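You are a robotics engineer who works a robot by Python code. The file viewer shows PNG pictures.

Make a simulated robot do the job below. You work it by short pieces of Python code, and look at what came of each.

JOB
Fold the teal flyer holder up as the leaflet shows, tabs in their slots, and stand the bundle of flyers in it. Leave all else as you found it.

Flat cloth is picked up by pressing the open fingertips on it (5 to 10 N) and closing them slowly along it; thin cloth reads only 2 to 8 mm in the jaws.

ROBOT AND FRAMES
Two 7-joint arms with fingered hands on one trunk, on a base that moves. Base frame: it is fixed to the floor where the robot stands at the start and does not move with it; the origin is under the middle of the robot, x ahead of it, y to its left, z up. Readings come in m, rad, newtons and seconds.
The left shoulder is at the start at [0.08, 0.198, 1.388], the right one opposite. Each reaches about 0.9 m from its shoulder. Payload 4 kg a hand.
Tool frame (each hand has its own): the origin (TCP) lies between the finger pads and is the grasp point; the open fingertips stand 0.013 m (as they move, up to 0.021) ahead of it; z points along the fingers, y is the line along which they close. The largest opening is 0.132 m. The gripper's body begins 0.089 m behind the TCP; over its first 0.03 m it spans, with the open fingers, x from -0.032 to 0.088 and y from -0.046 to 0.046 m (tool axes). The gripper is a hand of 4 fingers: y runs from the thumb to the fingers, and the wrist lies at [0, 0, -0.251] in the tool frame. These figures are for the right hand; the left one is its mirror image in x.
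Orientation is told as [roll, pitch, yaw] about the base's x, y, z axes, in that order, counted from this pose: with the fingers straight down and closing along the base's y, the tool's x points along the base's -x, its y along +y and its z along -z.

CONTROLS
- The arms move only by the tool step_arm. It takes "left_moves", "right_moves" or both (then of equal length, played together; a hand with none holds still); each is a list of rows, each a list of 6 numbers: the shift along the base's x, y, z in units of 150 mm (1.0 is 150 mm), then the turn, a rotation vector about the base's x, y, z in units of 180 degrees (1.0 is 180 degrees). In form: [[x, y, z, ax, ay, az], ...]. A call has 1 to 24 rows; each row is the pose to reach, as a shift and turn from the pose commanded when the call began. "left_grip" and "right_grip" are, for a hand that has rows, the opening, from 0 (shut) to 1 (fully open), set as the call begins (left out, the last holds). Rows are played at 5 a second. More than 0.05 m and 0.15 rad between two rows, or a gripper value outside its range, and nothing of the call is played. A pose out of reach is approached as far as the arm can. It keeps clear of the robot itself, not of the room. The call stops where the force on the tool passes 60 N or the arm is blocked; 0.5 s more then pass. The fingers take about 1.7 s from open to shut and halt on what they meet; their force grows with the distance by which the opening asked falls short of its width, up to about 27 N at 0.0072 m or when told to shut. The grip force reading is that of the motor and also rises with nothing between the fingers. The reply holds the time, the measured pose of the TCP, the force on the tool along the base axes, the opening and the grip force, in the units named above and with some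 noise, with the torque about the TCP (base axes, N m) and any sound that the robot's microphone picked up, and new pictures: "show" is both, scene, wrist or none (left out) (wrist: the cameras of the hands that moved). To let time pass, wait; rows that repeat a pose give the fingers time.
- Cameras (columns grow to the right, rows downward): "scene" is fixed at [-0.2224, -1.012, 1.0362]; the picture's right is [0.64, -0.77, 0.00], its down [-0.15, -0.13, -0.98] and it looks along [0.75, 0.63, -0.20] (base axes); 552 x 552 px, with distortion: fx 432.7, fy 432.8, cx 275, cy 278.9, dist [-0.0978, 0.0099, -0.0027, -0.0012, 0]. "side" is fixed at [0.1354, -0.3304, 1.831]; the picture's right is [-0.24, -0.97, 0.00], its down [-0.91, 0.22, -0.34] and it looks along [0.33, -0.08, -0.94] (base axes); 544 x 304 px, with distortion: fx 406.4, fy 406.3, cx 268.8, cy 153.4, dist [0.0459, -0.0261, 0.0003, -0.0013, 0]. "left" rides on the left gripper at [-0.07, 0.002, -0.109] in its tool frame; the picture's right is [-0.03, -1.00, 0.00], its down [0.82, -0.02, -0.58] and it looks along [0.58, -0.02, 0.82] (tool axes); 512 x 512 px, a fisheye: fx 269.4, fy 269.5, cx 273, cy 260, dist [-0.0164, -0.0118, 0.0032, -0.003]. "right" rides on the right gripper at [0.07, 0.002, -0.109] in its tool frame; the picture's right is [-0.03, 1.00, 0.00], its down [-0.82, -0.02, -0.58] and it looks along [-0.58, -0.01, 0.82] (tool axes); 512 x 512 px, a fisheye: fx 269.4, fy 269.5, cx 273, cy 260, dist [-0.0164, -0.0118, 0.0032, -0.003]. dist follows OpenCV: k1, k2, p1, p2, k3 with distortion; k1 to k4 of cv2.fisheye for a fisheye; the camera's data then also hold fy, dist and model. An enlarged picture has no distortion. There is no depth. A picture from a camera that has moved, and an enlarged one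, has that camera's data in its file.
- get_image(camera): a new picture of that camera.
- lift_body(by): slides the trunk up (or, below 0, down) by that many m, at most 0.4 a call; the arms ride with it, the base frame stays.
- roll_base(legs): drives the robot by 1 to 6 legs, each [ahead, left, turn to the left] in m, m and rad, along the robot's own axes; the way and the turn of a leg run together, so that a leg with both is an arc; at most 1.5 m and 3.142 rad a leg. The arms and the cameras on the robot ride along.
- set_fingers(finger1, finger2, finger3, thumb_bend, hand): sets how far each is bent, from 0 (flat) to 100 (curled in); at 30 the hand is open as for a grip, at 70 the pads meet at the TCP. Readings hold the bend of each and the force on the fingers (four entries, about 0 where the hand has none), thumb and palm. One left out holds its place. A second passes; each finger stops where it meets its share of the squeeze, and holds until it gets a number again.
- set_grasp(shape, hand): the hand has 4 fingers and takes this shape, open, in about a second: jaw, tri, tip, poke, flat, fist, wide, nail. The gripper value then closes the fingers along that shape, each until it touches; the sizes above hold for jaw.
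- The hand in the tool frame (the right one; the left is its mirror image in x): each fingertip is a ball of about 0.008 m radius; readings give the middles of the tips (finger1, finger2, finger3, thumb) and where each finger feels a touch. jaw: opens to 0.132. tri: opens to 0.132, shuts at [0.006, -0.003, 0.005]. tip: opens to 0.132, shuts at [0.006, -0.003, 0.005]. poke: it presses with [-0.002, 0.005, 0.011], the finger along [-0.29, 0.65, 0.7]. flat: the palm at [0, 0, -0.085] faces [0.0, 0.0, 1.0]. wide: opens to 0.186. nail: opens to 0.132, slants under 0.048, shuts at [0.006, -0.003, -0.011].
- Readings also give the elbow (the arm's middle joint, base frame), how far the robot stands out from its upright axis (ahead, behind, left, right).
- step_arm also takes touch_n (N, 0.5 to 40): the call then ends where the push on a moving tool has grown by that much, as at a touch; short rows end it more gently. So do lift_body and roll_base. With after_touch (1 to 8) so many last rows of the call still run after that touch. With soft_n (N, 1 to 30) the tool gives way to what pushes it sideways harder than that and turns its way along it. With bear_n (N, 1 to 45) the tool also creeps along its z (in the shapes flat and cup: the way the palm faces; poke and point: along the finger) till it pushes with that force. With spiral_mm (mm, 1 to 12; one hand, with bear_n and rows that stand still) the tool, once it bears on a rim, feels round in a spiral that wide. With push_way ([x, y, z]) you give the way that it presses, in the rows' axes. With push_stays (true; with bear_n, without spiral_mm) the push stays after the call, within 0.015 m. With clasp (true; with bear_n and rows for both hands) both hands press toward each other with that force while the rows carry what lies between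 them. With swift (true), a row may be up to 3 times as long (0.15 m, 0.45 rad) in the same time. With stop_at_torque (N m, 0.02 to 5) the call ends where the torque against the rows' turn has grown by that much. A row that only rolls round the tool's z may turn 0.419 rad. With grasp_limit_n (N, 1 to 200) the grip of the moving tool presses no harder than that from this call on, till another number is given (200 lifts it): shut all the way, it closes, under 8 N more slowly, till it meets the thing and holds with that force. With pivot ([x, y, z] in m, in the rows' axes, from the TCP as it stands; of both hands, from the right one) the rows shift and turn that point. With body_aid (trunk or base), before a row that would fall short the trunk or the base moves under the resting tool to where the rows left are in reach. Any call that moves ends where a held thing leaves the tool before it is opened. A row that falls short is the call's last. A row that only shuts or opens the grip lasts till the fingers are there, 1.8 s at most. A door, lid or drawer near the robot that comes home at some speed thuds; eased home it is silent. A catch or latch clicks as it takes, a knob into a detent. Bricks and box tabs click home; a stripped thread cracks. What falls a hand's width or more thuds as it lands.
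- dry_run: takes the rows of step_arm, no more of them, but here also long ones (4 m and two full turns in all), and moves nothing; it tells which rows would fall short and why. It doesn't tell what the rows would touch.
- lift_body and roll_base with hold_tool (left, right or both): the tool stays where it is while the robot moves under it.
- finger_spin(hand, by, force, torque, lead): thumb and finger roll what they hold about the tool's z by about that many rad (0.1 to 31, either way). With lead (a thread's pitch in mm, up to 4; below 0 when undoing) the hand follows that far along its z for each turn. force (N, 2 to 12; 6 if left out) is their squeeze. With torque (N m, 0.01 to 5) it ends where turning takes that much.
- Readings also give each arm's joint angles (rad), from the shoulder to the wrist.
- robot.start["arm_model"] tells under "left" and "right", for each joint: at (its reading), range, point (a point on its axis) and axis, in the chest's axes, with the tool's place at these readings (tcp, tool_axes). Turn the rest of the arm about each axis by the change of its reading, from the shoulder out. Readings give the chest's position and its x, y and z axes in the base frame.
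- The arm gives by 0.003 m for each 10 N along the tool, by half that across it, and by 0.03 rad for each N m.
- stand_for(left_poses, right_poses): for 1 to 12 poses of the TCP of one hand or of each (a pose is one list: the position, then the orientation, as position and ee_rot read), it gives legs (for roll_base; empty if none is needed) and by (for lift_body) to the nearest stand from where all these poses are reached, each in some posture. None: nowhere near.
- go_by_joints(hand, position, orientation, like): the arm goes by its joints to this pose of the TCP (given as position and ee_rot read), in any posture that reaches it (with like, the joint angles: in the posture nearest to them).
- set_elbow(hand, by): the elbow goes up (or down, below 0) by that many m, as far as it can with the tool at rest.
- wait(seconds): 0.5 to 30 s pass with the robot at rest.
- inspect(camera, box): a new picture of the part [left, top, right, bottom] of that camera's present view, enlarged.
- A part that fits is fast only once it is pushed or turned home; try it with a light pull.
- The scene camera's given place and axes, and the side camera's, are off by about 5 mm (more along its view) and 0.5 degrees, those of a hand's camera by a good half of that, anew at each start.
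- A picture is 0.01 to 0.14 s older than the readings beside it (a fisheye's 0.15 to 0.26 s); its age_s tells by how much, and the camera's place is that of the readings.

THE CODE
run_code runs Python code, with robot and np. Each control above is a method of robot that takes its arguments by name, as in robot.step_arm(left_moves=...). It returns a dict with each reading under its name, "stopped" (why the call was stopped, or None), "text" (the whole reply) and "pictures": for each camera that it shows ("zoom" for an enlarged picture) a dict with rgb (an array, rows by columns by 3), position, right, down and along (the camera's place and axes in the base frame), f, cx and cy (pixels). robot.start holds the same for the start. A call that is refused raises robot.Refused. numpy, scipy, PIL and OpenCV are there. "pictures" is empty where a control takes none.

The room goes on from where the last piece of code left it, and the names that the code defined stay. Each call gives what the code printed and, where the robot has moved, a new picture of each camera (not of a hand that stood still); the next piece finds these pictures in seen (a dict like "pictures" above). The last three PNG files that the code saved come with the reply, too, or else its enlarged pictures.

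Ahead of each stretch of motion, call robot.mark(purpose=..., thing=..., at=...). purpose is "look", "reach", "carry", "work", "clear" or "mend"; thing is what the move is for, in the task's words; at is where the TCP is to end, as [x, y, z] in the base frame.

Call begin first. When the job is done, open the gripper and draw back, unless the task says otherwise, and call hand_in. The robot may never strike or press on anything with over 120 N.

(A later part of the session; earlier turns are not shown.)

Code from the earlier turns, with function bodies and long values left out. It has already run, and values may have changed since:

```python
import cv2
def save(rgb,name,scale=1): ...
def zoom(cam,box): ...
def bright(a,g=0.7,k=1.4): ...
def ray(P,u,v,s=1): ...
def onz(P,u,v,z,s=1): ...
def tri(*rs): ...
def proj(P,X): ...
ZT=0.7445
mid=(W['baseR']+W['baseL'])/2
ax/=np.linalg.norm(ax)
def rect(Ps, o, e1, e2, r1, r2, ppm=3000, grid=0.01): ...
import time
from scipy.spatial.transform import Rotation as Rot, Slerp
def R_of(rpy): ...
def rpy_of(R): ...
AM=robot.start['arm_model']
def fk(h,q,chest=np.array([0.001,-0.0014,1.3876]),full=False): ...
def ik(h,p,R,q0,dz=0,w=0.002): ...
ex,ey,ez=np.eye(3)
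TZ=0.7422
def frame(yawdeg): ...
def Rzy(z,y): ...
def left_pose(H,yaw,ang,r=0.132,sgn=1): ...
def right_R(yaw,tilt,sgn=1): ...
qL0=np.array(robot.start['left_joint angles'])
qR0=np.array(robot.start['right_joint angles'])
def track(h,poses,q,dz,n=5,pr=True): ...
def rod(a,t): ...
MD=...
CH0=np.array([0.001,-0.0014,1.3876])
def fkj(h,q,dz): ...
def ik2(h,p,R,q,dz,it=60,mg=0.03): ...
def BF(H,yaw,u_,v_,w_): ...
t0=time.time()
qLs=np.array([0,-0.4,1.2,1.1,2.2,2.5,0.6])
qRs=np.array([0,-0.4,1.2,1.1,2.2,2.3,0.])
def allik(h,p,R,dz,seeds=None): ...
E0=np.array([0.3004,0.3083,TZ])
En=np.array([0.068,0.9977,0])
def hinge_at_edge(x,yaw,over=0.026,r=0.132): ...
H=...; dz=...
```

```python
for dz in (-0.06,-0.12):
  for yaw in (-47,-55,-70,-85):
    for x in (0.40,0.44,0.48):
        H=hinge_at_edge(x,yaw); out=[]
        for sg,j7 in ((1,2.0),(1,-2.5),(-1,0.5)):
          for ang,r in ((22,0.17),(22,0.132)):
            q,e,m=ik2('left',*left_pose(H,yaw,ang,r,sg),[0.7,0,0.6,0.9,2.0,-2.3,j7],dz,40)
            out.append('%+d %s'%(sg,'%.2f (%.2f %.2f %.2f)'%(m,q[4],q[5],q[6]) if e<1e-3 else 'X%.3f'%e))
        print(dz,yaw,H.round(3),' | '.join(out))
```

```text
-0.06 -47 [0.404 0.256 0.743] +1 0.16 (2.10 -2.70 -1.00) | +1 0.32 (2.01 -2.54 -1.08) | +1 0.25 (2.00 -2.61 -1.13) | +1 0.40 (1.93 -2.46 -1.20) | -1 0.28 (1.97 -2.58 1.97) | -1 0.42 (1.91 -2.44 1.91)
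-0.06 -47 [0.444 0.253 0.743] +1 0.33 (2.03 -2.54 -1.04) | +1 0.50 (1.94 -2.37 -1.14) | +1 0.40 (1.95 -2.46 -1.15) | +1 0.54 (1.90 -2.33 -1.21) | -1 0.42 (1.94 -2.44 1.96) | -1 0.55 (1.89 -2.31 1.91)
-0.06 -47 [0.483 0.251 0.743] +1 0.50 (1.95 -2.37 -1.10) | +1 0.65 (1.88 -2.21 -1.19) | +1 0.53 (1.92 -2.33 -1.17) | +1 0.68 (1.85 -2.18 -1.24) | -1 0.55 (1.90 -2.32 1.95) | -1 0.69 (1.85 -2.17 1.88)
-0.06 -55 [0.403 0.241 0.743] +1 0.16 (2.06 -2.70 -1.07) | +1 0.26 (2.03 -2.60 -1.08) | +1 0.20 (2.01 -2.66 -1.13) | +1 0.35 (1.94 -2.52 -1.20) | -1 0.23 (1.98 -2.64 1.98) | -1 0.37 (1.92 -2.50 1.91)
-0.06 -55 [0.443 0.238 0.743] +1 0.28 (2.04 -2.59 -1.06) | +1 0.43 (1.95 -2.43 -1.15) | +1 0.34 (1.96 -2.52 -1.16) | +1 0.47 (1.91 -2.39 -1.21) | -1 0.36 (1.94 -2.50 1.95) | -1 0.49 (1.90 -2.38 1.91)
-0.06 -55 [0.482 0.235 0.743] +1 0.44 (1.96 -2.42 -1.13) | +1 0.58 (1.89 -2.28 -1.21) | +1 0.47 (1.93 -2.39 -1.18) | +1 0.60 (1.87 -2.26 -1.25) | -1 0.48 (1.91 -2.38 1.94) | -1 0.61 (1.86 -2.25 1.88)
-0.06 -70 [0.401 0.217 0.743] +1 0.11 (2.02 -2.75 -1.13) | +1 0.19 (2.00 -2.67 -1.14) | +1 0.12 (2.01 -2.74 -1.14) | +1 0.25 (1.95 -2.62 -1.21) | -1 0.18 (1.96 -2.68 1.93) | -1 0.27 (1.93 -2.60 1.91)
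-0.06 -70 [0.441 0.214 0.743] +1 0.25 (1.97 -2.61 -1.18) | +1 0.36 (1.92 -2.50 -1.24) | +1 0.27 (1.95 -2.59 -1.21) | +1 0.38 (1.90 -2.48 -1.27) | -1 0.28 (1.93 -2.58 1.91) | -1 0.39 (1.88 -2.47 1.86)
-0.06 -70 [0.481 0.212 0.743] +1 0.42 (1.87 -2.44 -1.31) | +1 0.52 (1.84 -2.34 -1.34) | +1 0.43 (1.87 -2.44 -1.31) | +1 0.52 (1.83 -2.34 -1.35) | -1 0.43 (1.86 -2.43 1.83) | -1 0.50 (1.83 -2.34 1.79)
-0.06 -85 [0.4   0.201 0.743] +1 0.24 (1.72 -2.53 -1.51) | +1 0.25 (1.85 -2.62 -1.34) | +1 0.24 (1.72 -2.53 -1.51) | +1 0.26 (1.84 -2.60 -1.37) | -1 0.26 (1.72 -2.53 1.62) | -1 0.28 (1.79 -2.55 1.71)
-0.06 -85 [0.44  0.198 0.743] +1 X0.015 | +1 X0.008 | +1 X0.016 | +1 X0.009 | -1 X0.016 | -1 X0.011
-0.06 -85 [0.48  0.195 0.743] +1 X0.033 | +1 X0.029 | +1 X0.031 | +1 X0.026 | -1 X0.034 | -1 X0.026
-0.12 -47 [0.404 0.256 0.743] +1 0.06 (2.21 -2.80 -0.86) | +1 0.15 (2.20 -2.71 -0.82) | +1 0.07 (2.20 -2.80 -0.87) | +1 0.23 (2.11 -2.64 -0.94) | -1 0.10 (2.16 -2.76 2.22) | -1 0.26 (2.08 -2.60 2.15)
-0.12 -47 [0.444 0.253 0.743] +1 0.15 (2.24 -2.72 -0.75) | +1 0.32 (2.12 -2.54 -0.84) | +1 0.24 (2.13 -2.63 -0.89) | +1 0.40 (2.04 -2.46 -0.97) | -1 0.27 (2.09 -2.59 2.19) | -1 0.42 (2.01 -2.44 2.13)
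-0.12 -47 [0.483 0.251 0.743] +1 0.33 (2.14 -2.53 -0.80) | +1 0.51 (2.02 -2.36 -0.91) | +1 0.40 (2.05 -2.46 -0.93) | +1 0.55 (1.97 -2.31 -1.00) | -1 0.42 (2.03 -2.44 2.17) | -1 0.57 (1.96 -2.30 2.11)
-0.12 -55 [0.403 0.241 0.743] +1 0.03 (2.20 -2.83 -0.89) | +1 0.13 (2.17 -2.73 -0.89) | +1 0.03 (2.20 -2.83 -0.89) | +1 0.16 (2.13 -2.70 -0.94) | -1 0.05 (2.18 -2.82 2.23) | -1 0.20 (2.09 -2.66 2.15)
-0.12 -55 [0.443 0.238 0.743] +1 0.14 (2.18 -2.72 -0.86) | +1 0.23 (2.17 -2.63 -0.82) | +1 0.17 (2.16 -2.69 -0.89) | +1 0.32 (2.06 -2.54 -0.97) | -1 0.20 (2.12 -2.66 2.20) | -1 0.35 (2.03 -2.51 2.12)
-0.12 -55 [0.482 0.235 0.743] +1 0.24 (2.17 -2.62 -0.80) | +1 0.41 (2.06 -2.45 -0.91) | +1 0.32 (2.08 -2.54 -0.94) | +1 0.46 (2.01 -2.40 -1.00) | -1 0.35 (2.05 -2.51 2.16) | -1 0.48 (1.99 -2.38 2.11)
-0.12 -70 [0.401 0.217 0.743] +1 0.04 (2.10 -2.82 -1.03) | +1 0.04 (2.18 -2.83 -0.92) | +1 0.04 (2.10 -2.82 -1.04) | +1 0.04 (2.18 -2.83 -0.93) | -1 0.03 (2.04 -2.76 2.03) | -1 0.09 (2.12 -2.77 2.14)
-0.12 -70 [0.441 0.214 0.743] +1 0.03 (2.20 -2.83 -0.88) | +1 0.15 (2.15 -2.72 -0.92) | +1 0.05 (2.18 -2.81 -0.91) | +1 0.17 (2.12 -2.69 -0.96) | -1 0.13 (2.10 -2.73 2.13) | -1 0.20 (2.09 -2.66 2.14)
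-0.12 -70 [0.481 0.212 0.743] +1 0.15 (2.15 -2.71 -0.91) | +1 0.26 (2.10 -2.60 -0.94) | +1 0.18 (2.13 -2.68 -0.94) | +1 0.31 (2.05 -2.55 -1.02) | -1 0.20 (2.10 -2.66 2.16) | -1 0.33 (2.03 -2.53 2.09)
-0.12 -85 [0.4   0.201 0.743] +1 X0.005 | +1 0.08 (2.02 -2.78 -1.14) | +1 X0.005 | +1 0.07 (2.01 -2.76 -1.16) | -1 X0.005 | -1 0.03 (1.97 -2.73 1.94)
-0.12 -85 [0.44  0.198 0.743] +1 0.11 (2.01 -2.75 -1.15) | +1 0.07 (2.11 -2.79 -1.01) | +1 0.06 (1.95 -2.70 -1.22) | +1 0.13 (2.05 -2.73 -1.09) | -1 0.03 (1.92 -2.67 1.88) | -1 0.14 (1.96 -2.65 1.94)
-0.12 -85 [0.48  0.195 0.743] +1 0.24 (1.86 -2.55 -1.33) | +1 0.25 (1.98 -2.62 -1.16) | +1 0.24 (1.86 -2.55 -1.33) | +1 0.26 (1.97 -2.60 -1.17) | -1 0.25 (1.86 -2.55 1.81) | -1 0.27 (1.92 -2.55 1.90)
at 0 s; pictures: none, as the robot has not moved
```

```python
for dz in (-0.05,-0.08,-0.11):
  for yaw in (-75,-90,-105):
    for Hx,Hy in ((0.40,0.06),(0.40,0.14),(0.44,0.06),(0.44,0.14)):
        H=np.array([Hx,Hy,TZ]); out=[]
        for ang in (90,125):
            q,e,m=ik2('left',*left_pose(H,yaw,ang),[0,-0.3,1.1,1.1,0.8,-2.4,-0.5],dz,40); out.append('L%d %s'%(ang,'%.2f(%.1f)'%(m,q[6]) if e<1e-3 else 'X%.3f'%e))
        for nm,pt,tl in (('far',(-20,135,30),30),('near',(-20,-135,30),30),('front',(160,0,15),40),('pinch',(66,0,25),20)):
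            q,e,m=ik2('right',BF(H,yaw,*pt),right_R(yaw,tl,-1),[-0.3,-0.3,0.9,1.1,1.1,-2,-0.6],dz,40)
            out.append('%s %s'%(nm,'%.2f'%m if e<1e-3 else 'X%.3f'%e))
        print(dz,yaw,Hx,Hy,' | '.join(out))
```

```text
-0.05 -75 0.4 0.06 L90 0.45(0.0) | L125 0.21(0.5) | far 0.60 | near 0.61 | front 0.79 | pinch 0.94
-0.05 -75 0.4 0.14 L90 0.43(-0.2) | L125 0.23(0.3) | far X0.007 | near 0.74 | front 0.91 | pinch 1.00
-0.05 -75 0.44 0.06 L90 0.48(-0.1) | L125 0.32(0.4) | far X0.012 | near 0.70 | front 0.75 | pinch 0.97
-0.05 -75 0.44 0.14 L90 0.46(-0.2) | L125 0.30(0.2) | far X0.035 | near 0.83 | front 0.77 | pinch 0.92
-0.05 -90 0.4 0.06 L90 0.45(-0.2) | L125 0.27(0.2) | far 0.76 | near 0.60 | front 0.86 | pinch 0.84
-0.05 -90 0.4 0.14 L90 0.43(-0.5) | L125 0.29(0.1) | far 0.62 | near 0.74 | front 0.85 | pinch 0.96
-0.05 -90 0.44 0.06 L90 0.48(-0.3) | L125 0.35(0.1) | far 0.58 | near 0.67 | front 0.95 | pinch 0.97
-0.05 -90 0.44 0.14 L90 0.46(-0.5) | L125 0.37(-0.0) | far X0.001 | near 0.82 | front 0.95 | pinch 1.00
-0.05 -105 0.4 0.06 L90 0.45(-0.5) | L125 0.35(-0.0) | far 0.89 | near 0.62 | front 0.63 | pinch 0.74
-0.05 -105 0.4 0.14 L90 0.43(-0.7) | L125 0.37(-0.2) | far 0.81 | near 0.80 | front 0.63 | pinch 0.85
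-0.05 -105 0.44 0.06 L90 0.48(-0.6) | L125 0.42(-0.1) | far 0.77 | near 0.69 | front 0.73 | pinch 0.85
-0.05 -105 0.44 0.14 L90 0.46(-0.8) | L125 0.43(-0.3) | far 0.65 | near 0.87 | front 0.73 | pinch 0.97
-0.08 -75 0.4 0.06 L90 0.34(0.1) | L125 0.11(0.6) | far 0.69 | near 0.59 | front 0.69 | pinch 0.83
-0.08 -75 0.4 0.14 L90 0.31(-0.1) | L125 0.10(0.4) | far 0.49 | near 0.71 | front 0.86 | pinch 0.95
-0.08 -75 0.44 0.06 L90 0.40(0.0) | L125 0.18(0.4) | far 0.47 | near 0.67 | front 0.74 | pinch 0.85
-0.08 -75 0.44 0.14 L90 0.36(-0.2) | L125 0.18(0.3) | far X0.019 | near 0.80 | front 0.84 | pinch 0.97
-0.08 -90 0.4 0.06 L90 0.34(-0.2) | L125 0.15(0.3) | far 0.83 | near 0.58 | front 0.81 | pinch 0.81
-0.08 -90 0.4 0.14 L90 0.31(-0.4) | L125 0.16(0.2) | far 0.71 | near 0.72 | front 0.81 | pinch 0.93
-0.08 -90 0.44 0.06 L90 0.39(-0.2) | L125 0.23(0.2) | far 0.68 | near 0.65 | front 0.85 | pinch 0.94
-0.08 -90 0.44 0.14 L90 0.36(-0.4) | L125 0.26(0.0) | far 0.51 | near 0.80 | front 0.95 | pinch 1.05
-0.08 -105 0.4 0.06 L90 0.34(-0.4) | L125 0.22(0.1) | far 0.96 | near 0.60 | front 0.60 | pinch 0.71
-0.08 -105 0.4 0.14 L90 0.31(-0.6) | L125 0.24(-0.1) | far 0.88 | near 0.77 | front 0.60 | pinch 0.83
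-0.08 -105 0.44 0.06 L90 0.39(-0.5) | L125 0.32(-0.1) | far 0.84 | near 0.67 | front 0.70 | pinch 0.83
-0.08 -105 0.44 0.14 L90 0.36(-0.7) | L125 0.34(-0.3) | far 0.74 | near 0.84 | front 0.70 | pinch 0.94
-0.11 -75 0.4 0.06 L90 0.19(0.2) | L125 0.08(0.6) | far 0.76 | near 0.57 | front 0.59 | pinch 0.72
-0.11 -75 0.4 0.14 L90 0.15(0.0) | L125 0.03(0.5) | far 0.60 | near 0.69 | front 0.76 | pinch 0.84
-0.11 -75 0.44 0.06 L90 0.25(0.1) | L125 0.14(0.5) | far 0.59 | near 0.65 | front 0.64 | pinch 0.74
-0.11 -75 0.44 0.14 L90 0.21(-0.0) | L125 0.05(0.4) | far X0.005 | near 0.78 | front 0.80 | pinch 0.86
-0.11 -90 0.4 0.06 L90 0.18(-0.0) | L125 0.03(0.4) | far 0.89 | near 0.56 | front 0.71 | pinch 0.79
-0.11 -90 0.4 0.14 L90 0.15(-0.2) | L125 0.03(0.3) | far 0.78 | near 0.70 | front 0.78 | pinch 0.91
-0.11 -90 0.44 0.06 L90 0.25(-0.1) | L125 0.11(0.3) | far 0.75 | near 0.63 | front 0.75 | pinch 0.83
-0.11 -90 0.44 0.14 L90 0.21(-0.3) | L125 0.13(0.1) | far 0.62 | near 0.78 | front 0.91 | pinch 0.94
-0.11 -105 0.4 0.06 L90 0.18(-0.3) | L125 0.09(0.1) | far 1.02 | near 0.59 | front 0.58 | pinch 0.70
-0.11 -105 0.4 0.14 L90 0.15(-0.5) | L125 0.09(-0.0) | far 0.94 | near 0.76 | front 0.58 | pinch 0.81
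-0.11 -105 0.44 0.06 L90 0.25(-0.4) | L125 0.20(-0.0) | far 0.90 | near 0.65 | front 0.67 | pinch 0.81
-0.11 -105 0.44 0.14 L90 0.21(-0.6) | L125 0.21(-0.2) | far 0.81 | near 0.83 | front 0.67 | pinch 0.92
at 0 s; pictures: none, as the robot has not moved
```

```python
H0=mid+ax*0.0016; H0[2]=TZ+0.001; YAW0=-47.34
YAW1=-65; H1=hinge_at_edge(0.45,YAW1,over=0.024); print(H0,H1)
u1,v1=frame(YAW1)
pL,RL=left_pose(H1,YAW1,22); pLa=pL-u1*0.05+ez*0.12
pR=BF(H0,YAW0,62,0,125); RR=right_R(YAW0,0,-1)
qL,e,m=ik2('left',pLa,RL,[0.7,0,0.6,0.9,2.0,-2.3,-1.2],0); print(pLa,qL,e,m)
qR,e,m=ik2('right',pR,RR,[0,-0.3,1.1,1.0,0.8,-2.2,0],0); print(pR,qR,e,m)
for h,qa,qb in (('left',qL0,qL),('right',qR0,qR)):
    for s in np.linspace(0,1,9):
        p,R,J,P=fkj(h,qa+(qb-qa)*s,0); print(h,p.round(2),R[:,2].round(2))
print(robot.stand_for(left_poses=[list(pLa)+list(rpy_of(RL))],right_poses=[list(pR)+list(rpy_of(RR))]))
```

```text
[ 0.5596 -0.1376  0.7432] [0.4513 0.2188 0.7432]
[0.3784 0.3751 0.9126] [ 1.0977  0.0646  0.7238  0.4965  2.1384 -2.742  -0.9518] 2.7357859377451253e-16 0.12037730234418076
[ 0.6016 -0.1832  0.8682] [-0.03    0.4272  0.3732  0.8075  0.6435 -1.9648 -1.642 ] 5.839760703772756e-16 0.7725778944681768
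left [0.36 0.27 0.92] [ 0. -0. -1.]
left [0.42 0.42 0.93] [ 0.18  0.46 -0.87]
left [0.48 0.53 0.98] [ 0.4   0.73 -0.56]
left [0.54 0.58 1.05] [ 0.64  0.75 -0.19]
left [0.59 0.56 1.1 ] [0.85 0.52 0.09]
left [0.61 0.5  1.11] [0.97 0.12 0.2 ]
left [0.58 0.44 1.07] [ 0.94 -0.31  0.11]
left [0.5  0.38 0.99] [ 0.74 -0.67 -0.1 ]
left [0.38 0.38 0.91] [ 0.39 -0.84 -0.37]
right [ 0.17 -0.47  0.96] [ 0. -0. -1.]
right [ 0.14 -0.6   0.98] [-0.34 -0.46 -0.82]
right [ 0.21 -0.69  1.07] [-0.3  -0.87 -0.39]
right [ 0.38 -0.71  1.16] [ 0.11 -0.99  0.03]
right [ 0.58 -0.62  1.19] [ 0.65 -0.73  0.22]
right [ 0.72 -0.44  1.14] [ 0.97 -0.22  0.05]
right [ 0.75 -0.27  1.03] [ 0.9   0.23 -0.37]
right [ 0.69 -0.18  0.91] [ 0.48  0.33 -0.81]
right [ 0.6  -0.18  0.87] [ 0. -0. -1.]
{'stopped': None, 'text': 'legs: [[0.0, 0.0, 0.262]]\nby: -0.2', 'legs': [[0.0, 0.0, 0.262]], 'by': -0.2, 'pictures': {}}
at 0 s; pictures: scene, side
```

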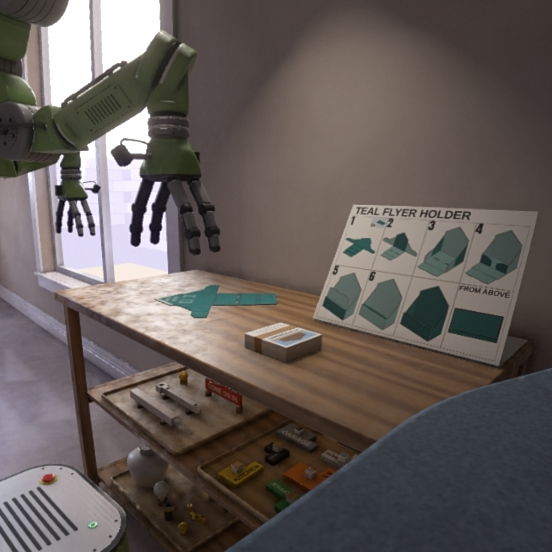

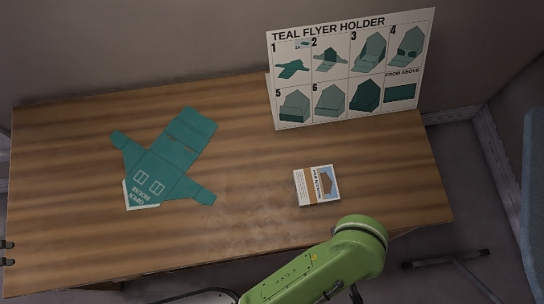

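```python
from scipy.interpolate import PchipInterpolator
last=robot.start
CMD={h:(np.array(robot.start[h+'_position']),R_of([0,0,0])) for h in('left','right')}
def meas(h,r=None):
    r=r or last; return np.array(r[h+'_position']),R_of(r[h+'_ee_rot'])
def rows_of(h,poses):
    p0,Ra=CMD[h]
    return [[float(x) for x in np.r_[(p-p0)/0.15,Rot.from_matrix(R@Ra.T).as_rotvec()/np.pi]] for p,R in poses]
def path(start,wps,ds=0.035,dr=0.11,n=None,ease=True):
    W=[start]+list(wps); P=np.array([w[0] for w in W]); Rs=Rot.from_matrix([w[1] for w in W])
    seg=np.maximum(np.linalg.norm(np.diff(P,axis=0),axis=1)/ds,(Rs[1:]*Rs[:-1].inv()).magnitude()/dr)+1e-6
    t=np.r_[0,np.cumsum(seg)]; f=PchipInterpolator(t,P) if len(W)>2 else (lambda x:P[0]+(P[1]-P[0])*x/t[1]); sl=Slerp(t,Rs)
    if n is None: n=max(2,int(np.ceil(t[-1]*(1.2 if ease else 1))))
    s=np.linspace(0,1,n+1)[1:]
    if ease: s=0.6*s+0.4*(3*s**2-2*s**3)
    return [(np.array(f(min(x*t[-1],t[-1]))),sl(min(x*t[-1],t[-1])).as_matrix()) for x in s]
def brief(r,hs=('left','right')):
    print('t',r['time'],'stopped:',r['stopped'])
    for h in hs:
        print(' ',h,np.array(r[h+'_position']),'rot',np.array(r[h+'_ee_rot']),'F',r[h+'_contact_force'],'T',r[h+'_torque'],'w',r[h+'_gripper_width'],'ff',r[h+'_finger forces'],'q',np.round(r[h+'_joint angles'],2))
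    known=('time','left_','right_','trunk travel','robot x','stands out','chest')
    for l in r['text'].split('\n'):
        if not l.startswith(known) or 'touch' in l.split(':')[0]: print('  >',l)
def play(left=None,right=None,lg=None,rg=None,quiet=False,**kw):
    global last
    n=len(left or right)
    for i in range(0,n,24):
        a=dict(kw)
        if left: a['left_moves']=rows_of('left',left[i:i+24])
        if right: a['right_moves']=rows_of('right',right[i:i+24])
        if lg is not None and i==0: a['left_grip']=float(lg)
        if rg is not None and i==0: a['right_grip']=float(rg)
        last=r=robot.step_arm(**a)
        for h,ps in (('left',left),('right',right)):
            if ps:
                tgt=ps[i:i+24][-1]; m=meas(h)
                off=np.linalg.norm(m[0]-tgt[0])>0.004 or Rot.from_matrix(m[1]@tgt[1].T).magnitude()>0.04
                CMD[h]=m if (r['stopped'] or off or 'bear_n' in kw) else tgt
                if off and not r['stopped']: print('OFF',h,m[0]-tgt[0])
        if r['stopped']: break
    if not quiet: brief(r,[h for h,ps in (('left',left),('right',right)) if ps])
    return r
def dry(left=None,right=None):
    a={}
    if left: a['left_moves']=rows_of('left',left)
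    if right: a['right_moves']=rows_of('right',right)
    print(robot.dry_run(**a)['text'])
dry(left=[(pLa,RL)])
dry(left=[(pL+ez*0.05,RL)])
dry(right=[(pR,RR)])
for pp in (pLa,pL+ez*0.05,pL+ez*.1-u1*0.03):
    print(robot.stand_for(left_poses=[list(pp)+list(rpy_of(RL))])['text'])
print(robot.stand_for(right_poses=[list(pR)+list(rpy_of(RR))])['text'])
```

```text
left hand would fall short: row 1 (row 1: the arm would meet the robot's body; short by 0.09 m and 2.304 rad; another posture of the arm reaches the last pose; with body_aid the robot looks for a place from which the rows are in reach)
left fingertips at the last pose, as now bent (base frame): [[0.375, 0.339, 0.98], [0.408, 0.354, 0.98], [0.385, 0.405, 0.843], [0.352, 0.389, 0.843]]
left hand would fall short: row 1 (row 1: the arm would meet the robot's body; short by 0.087 m and 2.217 rad; another posture of the arm reaches the last pose; with body_aid the robot looks for a place from which the rows are in reach)
left fingertips at the last pose, as now bent (base frame): [[0.397, 0.294, 0.91], [0.429, 0.309, 0.91], [0.406, 0.359, 0.773], [0.373, 0.344, 0.773]]
every row is in reach
right fingertips at the last pose, as now bent (base frame): [[0.538, -0.141, 0.864], [0.564, -0.116, 0.864], [0.664, -0.225, 0.864], [0.638, -0.249, 0.864]]
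legs: []
by: -0.1
legs: []
by: -0.2
legs: []
by: -0.1
legs: [[0.0, 0.0, 0.262]]
by: -0.1
at 0 s; pictures: scene, side
```

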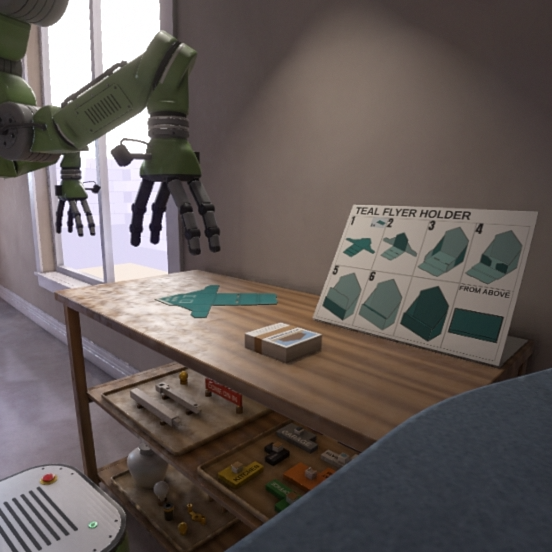

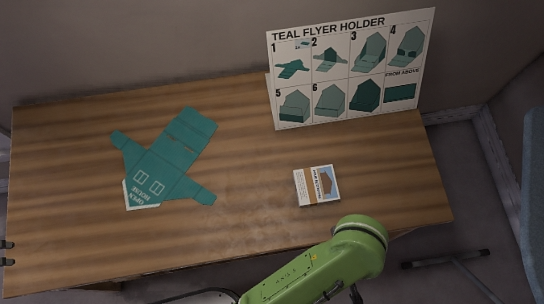

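```python
pRa=np.array([0.54,-0.19,0.90])
qR,e,m=ik2('right',pRa,RR,[0,-0.3,1.1,1.0,0.8,-2.2,-1.5],0); print(qR,e,m)
pPress=BF(H0,YAW0,62,0,0); pPress[2]=TZ+0.0022+0.013
robot.mark(purpose='reach',thing='teal flyer holder',at=[float(x) for x in pPress])
try:
    last=robot.go_by_joints(hand='right',position=[float(x) for x in pRa],orientation=[float(x) for x in rpy_of(RR)],like=[float(x) for x in qR])
    brief(last,['right']); CMD['right']=(pRa,RR)
except robot.Refused as ex_: print('refused',ex_)
```

```text
[-0.019   0.0673  0.6986  1.0099  0.7905 -2.2217 -1.506 ] 4.2034057183684e-16 0.6406678597862632
t 7.7 stopped: None
  right [ 0.539  -0.19    0.8997] rot [0.005 0.001 0.746] F [-0.9, -0.3, 0.4] T [0.02, 0.0, 0.0] w 0.1319 ff [0.0, 0.1, 0.0, 0.1, 0.1, 0.1] q [-0.02  0.18  0.44  1.23  0.87 -2.34 -1.43]
at 8 s; pictures: scene, right, side
```

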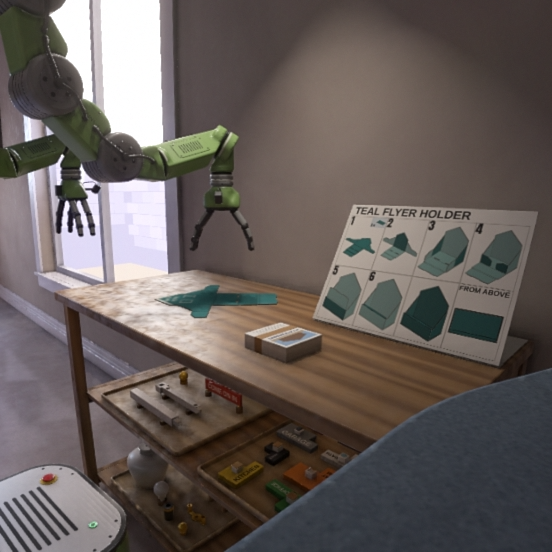

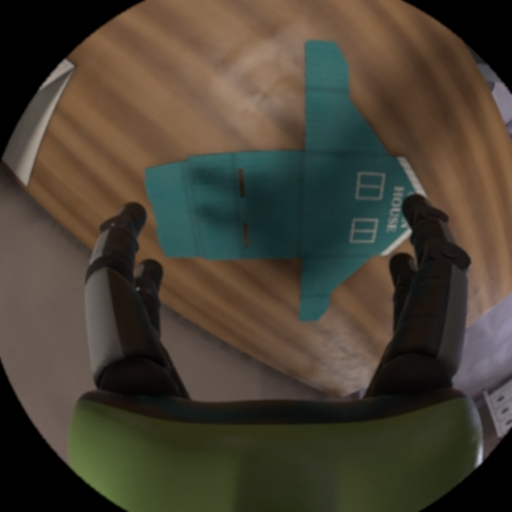

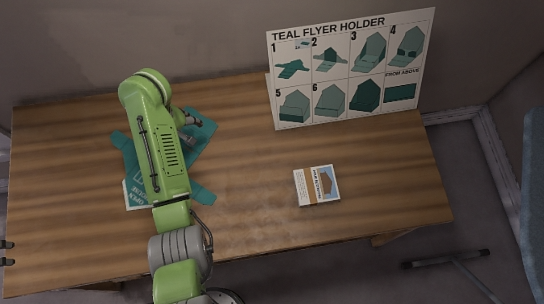

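```python
ZR0=zoom('right',[135,30,435,330]); ZR0b=zoom('right',[135,130,320,280])
u0,v0=frame(YAW0); o=H0.copy(); o[2]=ZT
save(rect([ZR0],o,u0,v0,(-0.18,0.22),(-0.2,0.2),ppm=2500),'a.png')
save(rect([ZR0b],o,u0,v0,(-0.02,0.21),(-0.08,0.08),ppm=5000),'b.png')
pLa=pL-u1*0.04+ez*0.11
qL,e,m=ik2('left',pLa,RL,[0.7,0,0.6,0.9,2.0,-2.3,-1.2],0); print(pLa,qL,e,m)
robot.mark(purpose='reach',thing='teal flyer holder',at=[float(x) for x in pL])
try:
    last=robot.go_by_joints(hand='left',position=[float(x) for x in pLa],orientation=[float(x) for x in rpy_of(RL)],like=[float(x) for x in qL])
    brief(last); CMD['left']=(pLa,RL); print(last['chest position'])
except robot.Refused as ex_: print('refused',ex_)
```

```text
[0.3827 0.366  0.9026] [ 1.0795  0.065   0.6719  0.5384  2.0942 -2.6846 -0.9997] 4.1688843192539465e-16 0.1777554817638496
t 14.4 stopped: None
  left [0.3829 0.3666 0.9018] rot [ 1.183 -0.005 -2.705] F [0.0, -0.5, -0.4] T [0.0, 0.02, -0.04] w 0.132 ff [0.0, 0.0, 0.0, 0.1, 0.1, 0.0] q [ 1.08  0.04  0.72  0.5   2.07 -2.66 -1.03]
  right [ 0.5402 -0.1901  0.8998] rot [0.005 0.001 0.746] F [-1.0, -0.9, -0.1] T [0.0, -0.02, 0.01] w 0.1319 ff [0.1, 0.0, 0.1, 0.0, 0.0, 0.0] q [-0.02  0.2   0.39  1.26  0.87 -2.34 -1.43]
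[0.0028, 0.0015, 1.3881]
at 14 s; pictures: scene, left, side, a.png, b.png
```

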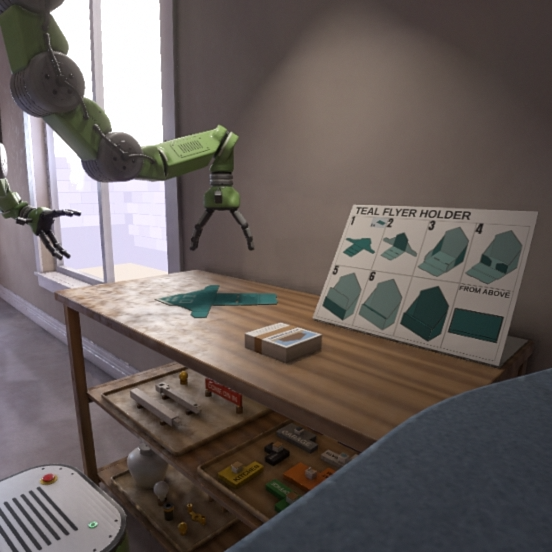

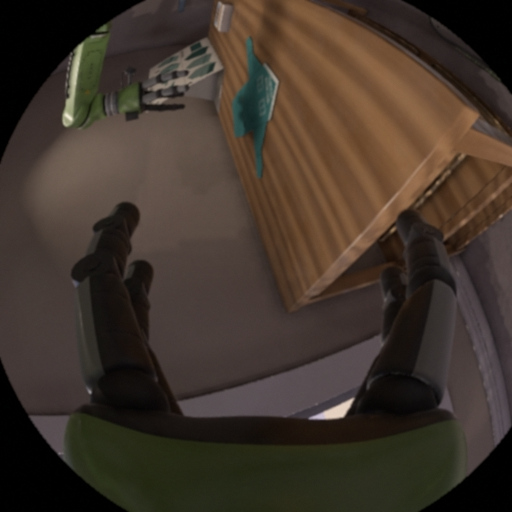

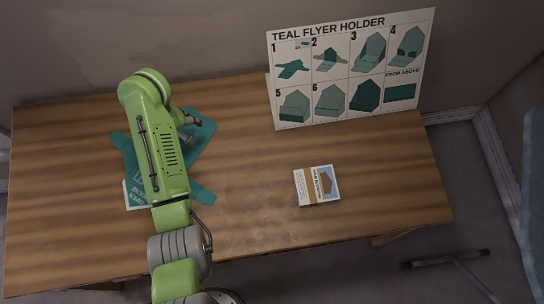

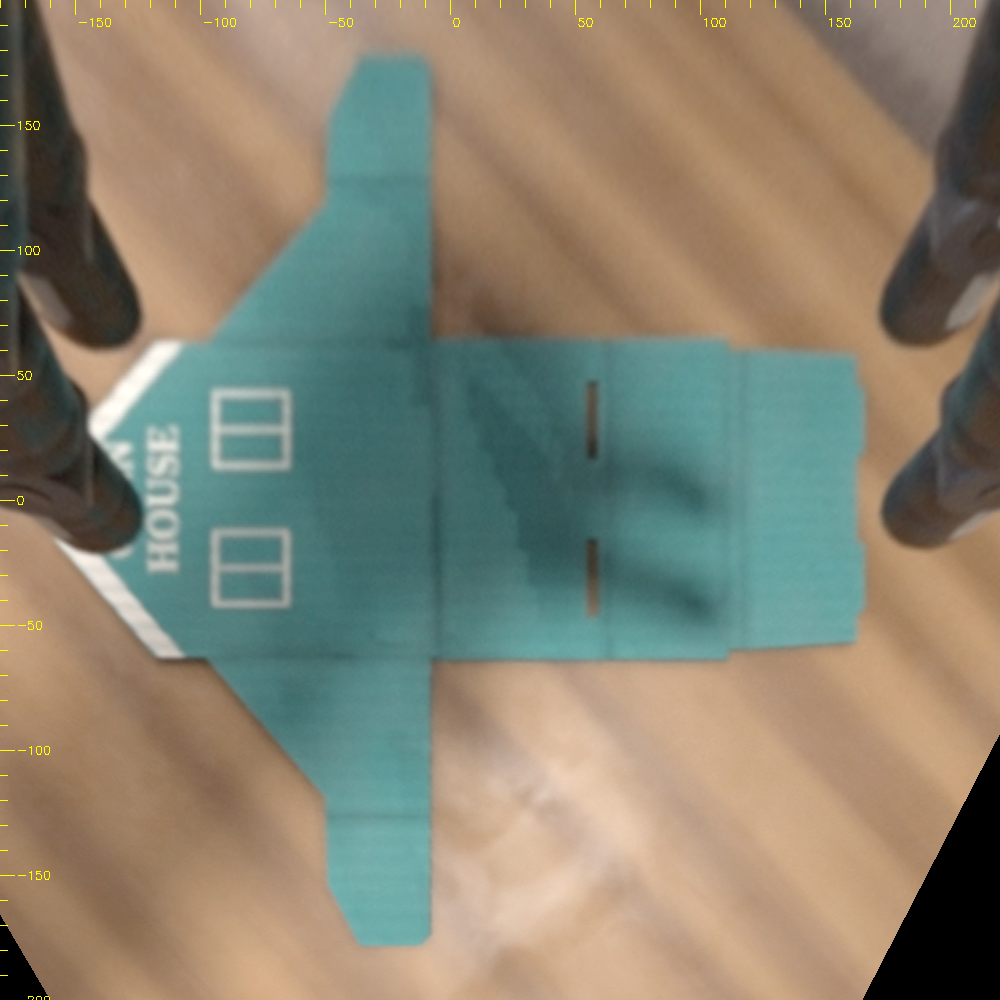

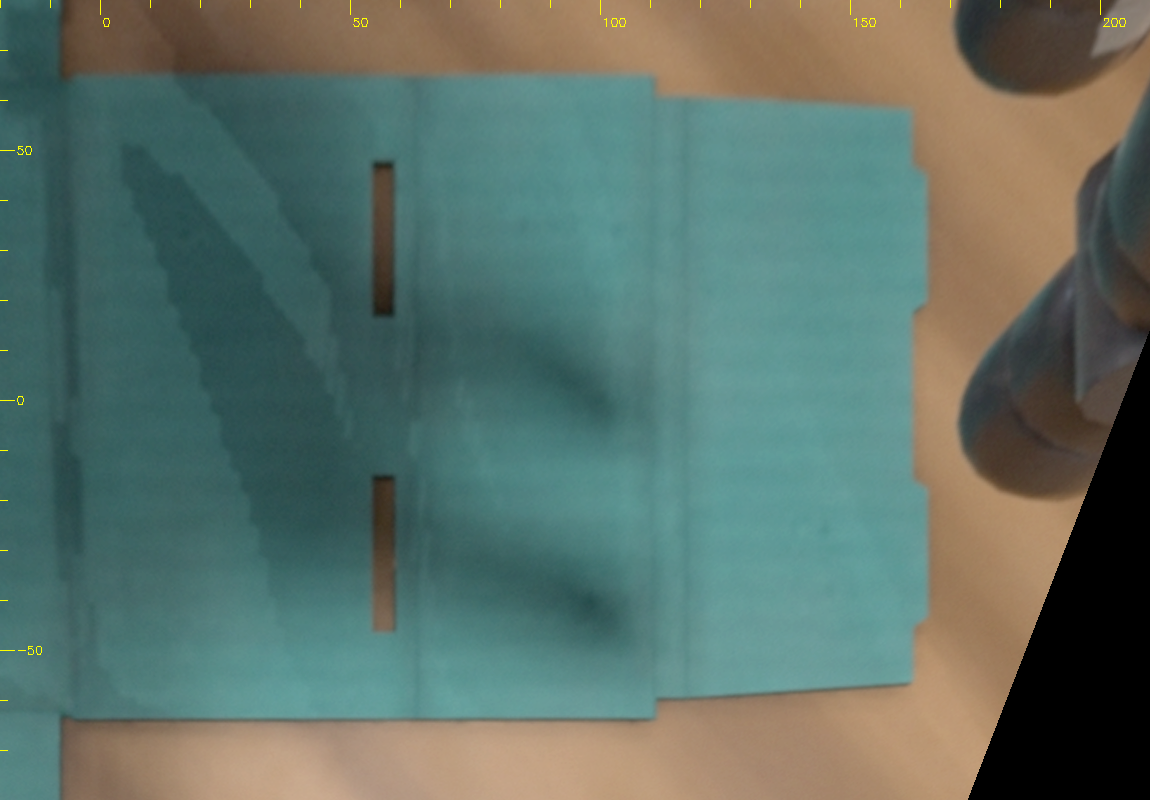

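```python
H0=H0-u0*0.005
pPress=BF(H0,YAW0,62,0,0); pPress[2]=TZ+0.0022+0.017
robot.mark(purpose='reach',thing='teal flyer holder',at=[float(x) for x in pPress])
last=robot.lift_body(by=-0.075); brief(last); print(last['chest position'])
CMD['left']=(meas('left')[0],RL); CMD['right']=(meas('right')[0],RR)
r=play(right=path(CMD['right'],[(pPress+ez*0.03+(CMD['right'][0]-pPress)*[0.15,0.15,0],RR),(pPress+ez*0.014,RR)],ds=0.018),rg=0.45)
print(r['right_fingertips'])
r=play(right=path(CMD['right'],[(pPress-ez*0.012,RR)],n=12,ease=False),touch_n=3)
print(r['right_fingertips']); print(r['text'])
```

```text
t 16.0 stopped: None
  left [0.3829 0.3648 0.8285] rot [ 1.185 -0.005 -2.705] F [0.3, -0.1, -0.6] T [0.02, 0.0, 0.03] w 0.132 ff [0.0, 0.1, 0.1, 0.1, 0.0, 0.0] q [ 1.08  0.04  0.71  0.52  2.1  -2.69 -1.  ]
  right [ 0.5401 -0.1895  0.8257] rot [0.003 0.001 0.746] F [0.2, 0.8, 0.0] T [0.02, 0.03, 0.0] w 0.1319 ff [0.1, 0.1, 0.0, 0.1, 0.1, 0.1] q [-0.02  0.19  0.4   1.26  0.88 -2.35 -1.42]
[0.0025, 0.0008, 1.3121]
t 17.6 stopped: None
  right [ 0.5971 -0.1788  0.7749] rot [0.005 0.003 0.746] F [-0.3, 0.1, 0.1] T [0.02, 0.01, -0.01] w 0.0666 ff [0.0, 0.0, 0.1, 0.0, 0.0, 0.1] q [-0.03  0.5   0.15  0.95  0.64 -1.96 -1.64]
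  > right joints allow a turn about the tool's z of: [4.712, -1.222]
[[0.0174, 0.0392, 0.0068], [-0.018, 0.0386, 0.0059], [-0.0177, -0.0384, 0.0063], [0.0186, -0.0426, 0.0061]]
t 20.1 stopped: stopped in row 10 (right hand): the force on the tool changed by as much as was asked; the commanded pose now lies on the row's line, as far along as the tool got
  right [ 0.5994 -0.1803  0.7575] rot [0.003 0.001 0.746] F [-0.6, 0.2, 0.3] T [-0.01, 0.0, 0.0] w 0.0591 ff [0.0, 0.0, 0.1, 0.1, 0.0, 0.0] q [-0.03  0.52  0.12  0.91  0.6  -1.88 -1.68]
  > right joints allow a turn about the tool's z of: [4.712, -1.222]
  > stopped in row 10 (right hand): the force on the tool changed by as much as was asked; the commanded pose now lies on the row's line, as far along as the tool got
[[0.0176, 0.038, 0.0051], [-0.0181, 0.0379, 0.0051], [-0.0182, -0.0376, 0.0048], [0.0181, -0.0377, 0.0055]]
time: 20.1
left_position: [0.3831, 0.3649, 0.828]
left_ee_rot: [1.185, -0.005, -2.705]
left_contact_force: [-0.1, 0.3, -0.4]
left_torque: [-0.02, 0.01, 0.0]
left_gripper_width: 0.132
left_finger_force: 0.1
left_shape: jaw
left_bend: [30.0, 30.0, 30.0, 30.0]
left_finger forces: [0.0, 0.0, 0.0, 0.0, 0.1, 0.1]
left_fingertips: [[-0.0188, 0.0743, 0.0046], [0.0183, 0.074, 0.0047], [0.0187, -0.0738, 0.0051], [-0.0182, -0.0743, 0.0055]]
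left_joint angles: [1.08, 0.042, 0.71, 0.522, 2.096, -2.688, -0.997]
left_elbow: [0.1516, 0.3273, 1.0479]
right_position: [0.5994, -0.1803, 0.7575]
right_ee_rot: [0.003, 0.001, 0.746]
right_contact_force: [-0.6, 0.2, 0.3]
right_torque: [-0.01, 0.0, 0.0]
right_gripper_width: 0.0591
right_finger_force: 0.1
right_shape: jaw
right_bend: [52.0, 52.0, 52.0, 52.0]
right_finger forces: [0.0, 0.0, 0.1, 0.1, 0.0, 0.0]
right_fingertips: [[0.0176, 0.038, 0.0051], [-0.0181, 0.0379, 0.0051], [-0.0182, -0.0376, 0.0048], [0.0181, -0.0377, 0.0055]]
right_joint angles: [-0.033, 0.525, 0.115, 0.906, 0.6, -1.878, -1.682]
right_elbow: [0.2924, -0.1908, 1.0522]
right joints allow a turn about the tool's z of: [4.712, -1.222]
trunk travel left (down, up): [-0.722, 0.118]
robot x, y, heading: [-0.0034, 0.0014, 0.002]
stands out: [0.666, 0.275, 0.628, 0.275]
chest position: [0.0032, 0.0018, 1.3124]
chest axes: [[1.0, 0.0, -0.0024], [0.0, 1.0, -0.0009], [0.0024, 0.0009, 1.0]]
stopped in row 10 (right hand): the force on the tool changed by as much as was asked; the commanded pose now lies on the row's line, as far along as the tool got
at 20 s; pictures: scene, right, left, side
```

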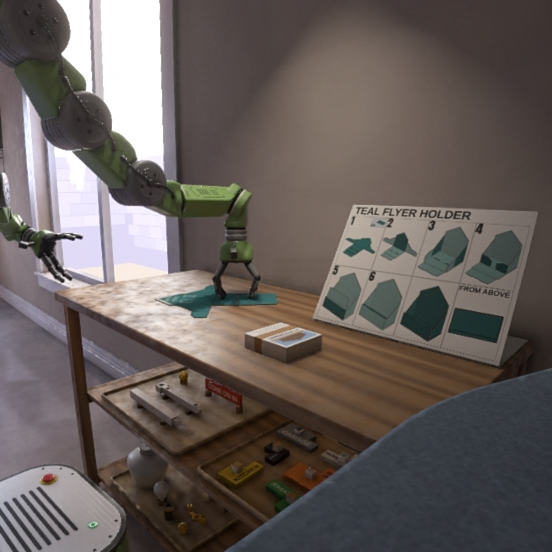

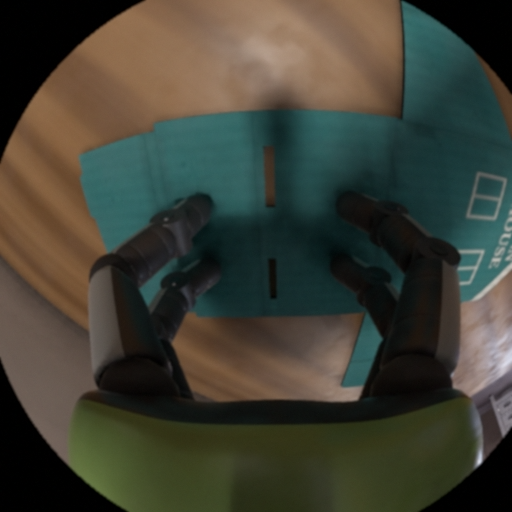

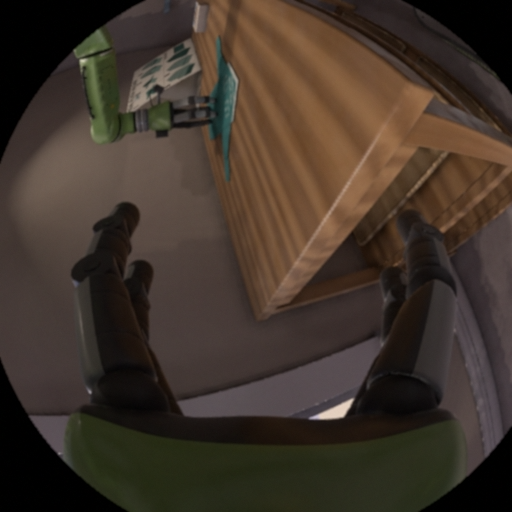

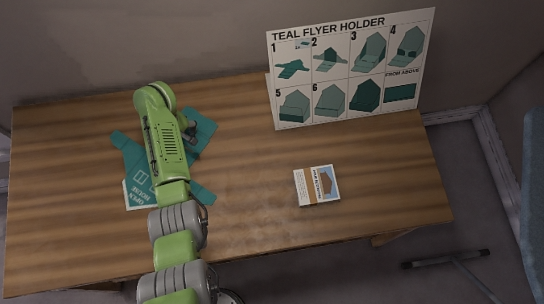

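```python
ZR1=zoom('right',[70,60,450,340]); o=H0.copy(); o[2]=0.744
save(rect([ZR1],o,u0,v0,(-0.04,0.19),(-0.08,0.08),ppm=5000),'a.png')
ZL0=zoom('left',[230,60,450,330]); save(bright(ZL0['rgb']),'b.png',2)
E=[E0,np.array([0.4807,0.296,TZ]),np.array([0.8257,0.2705,TZ])]
print(proj(ZL0,np.array(E))*2)
ZR1t=zoom('right',[150,170,400,320]); im=bright(ZR1t['rgb'],0.5).copy(); im=cv2.resize(im,None,fx=2,fy=2,interpolation=cv2.INTER_CUBIC)
def tipsW(h,r=None):
    r=r or last; p,R=meas(h,r); return p+np.array(r[h+'_fingertips'])@R.T
for t in tipsW('right'):
    uv=proj(ZR1t,t)[0]*2+0.5; d=(t-ZR1t['position'])@ZR1t['along']
    cv2.circle(im,(int(uv[0]),int(uv[1])),int(2*ZR1t['f']*0.008/d),(255,0,0),1)
save(im,'c.png')
```

```text
[[666.1506 150.7384]
 [313.7454 737.8892]
 [179.9806 957.4667]]
at 20 s; pictures: a.png, b.png, c.png
```

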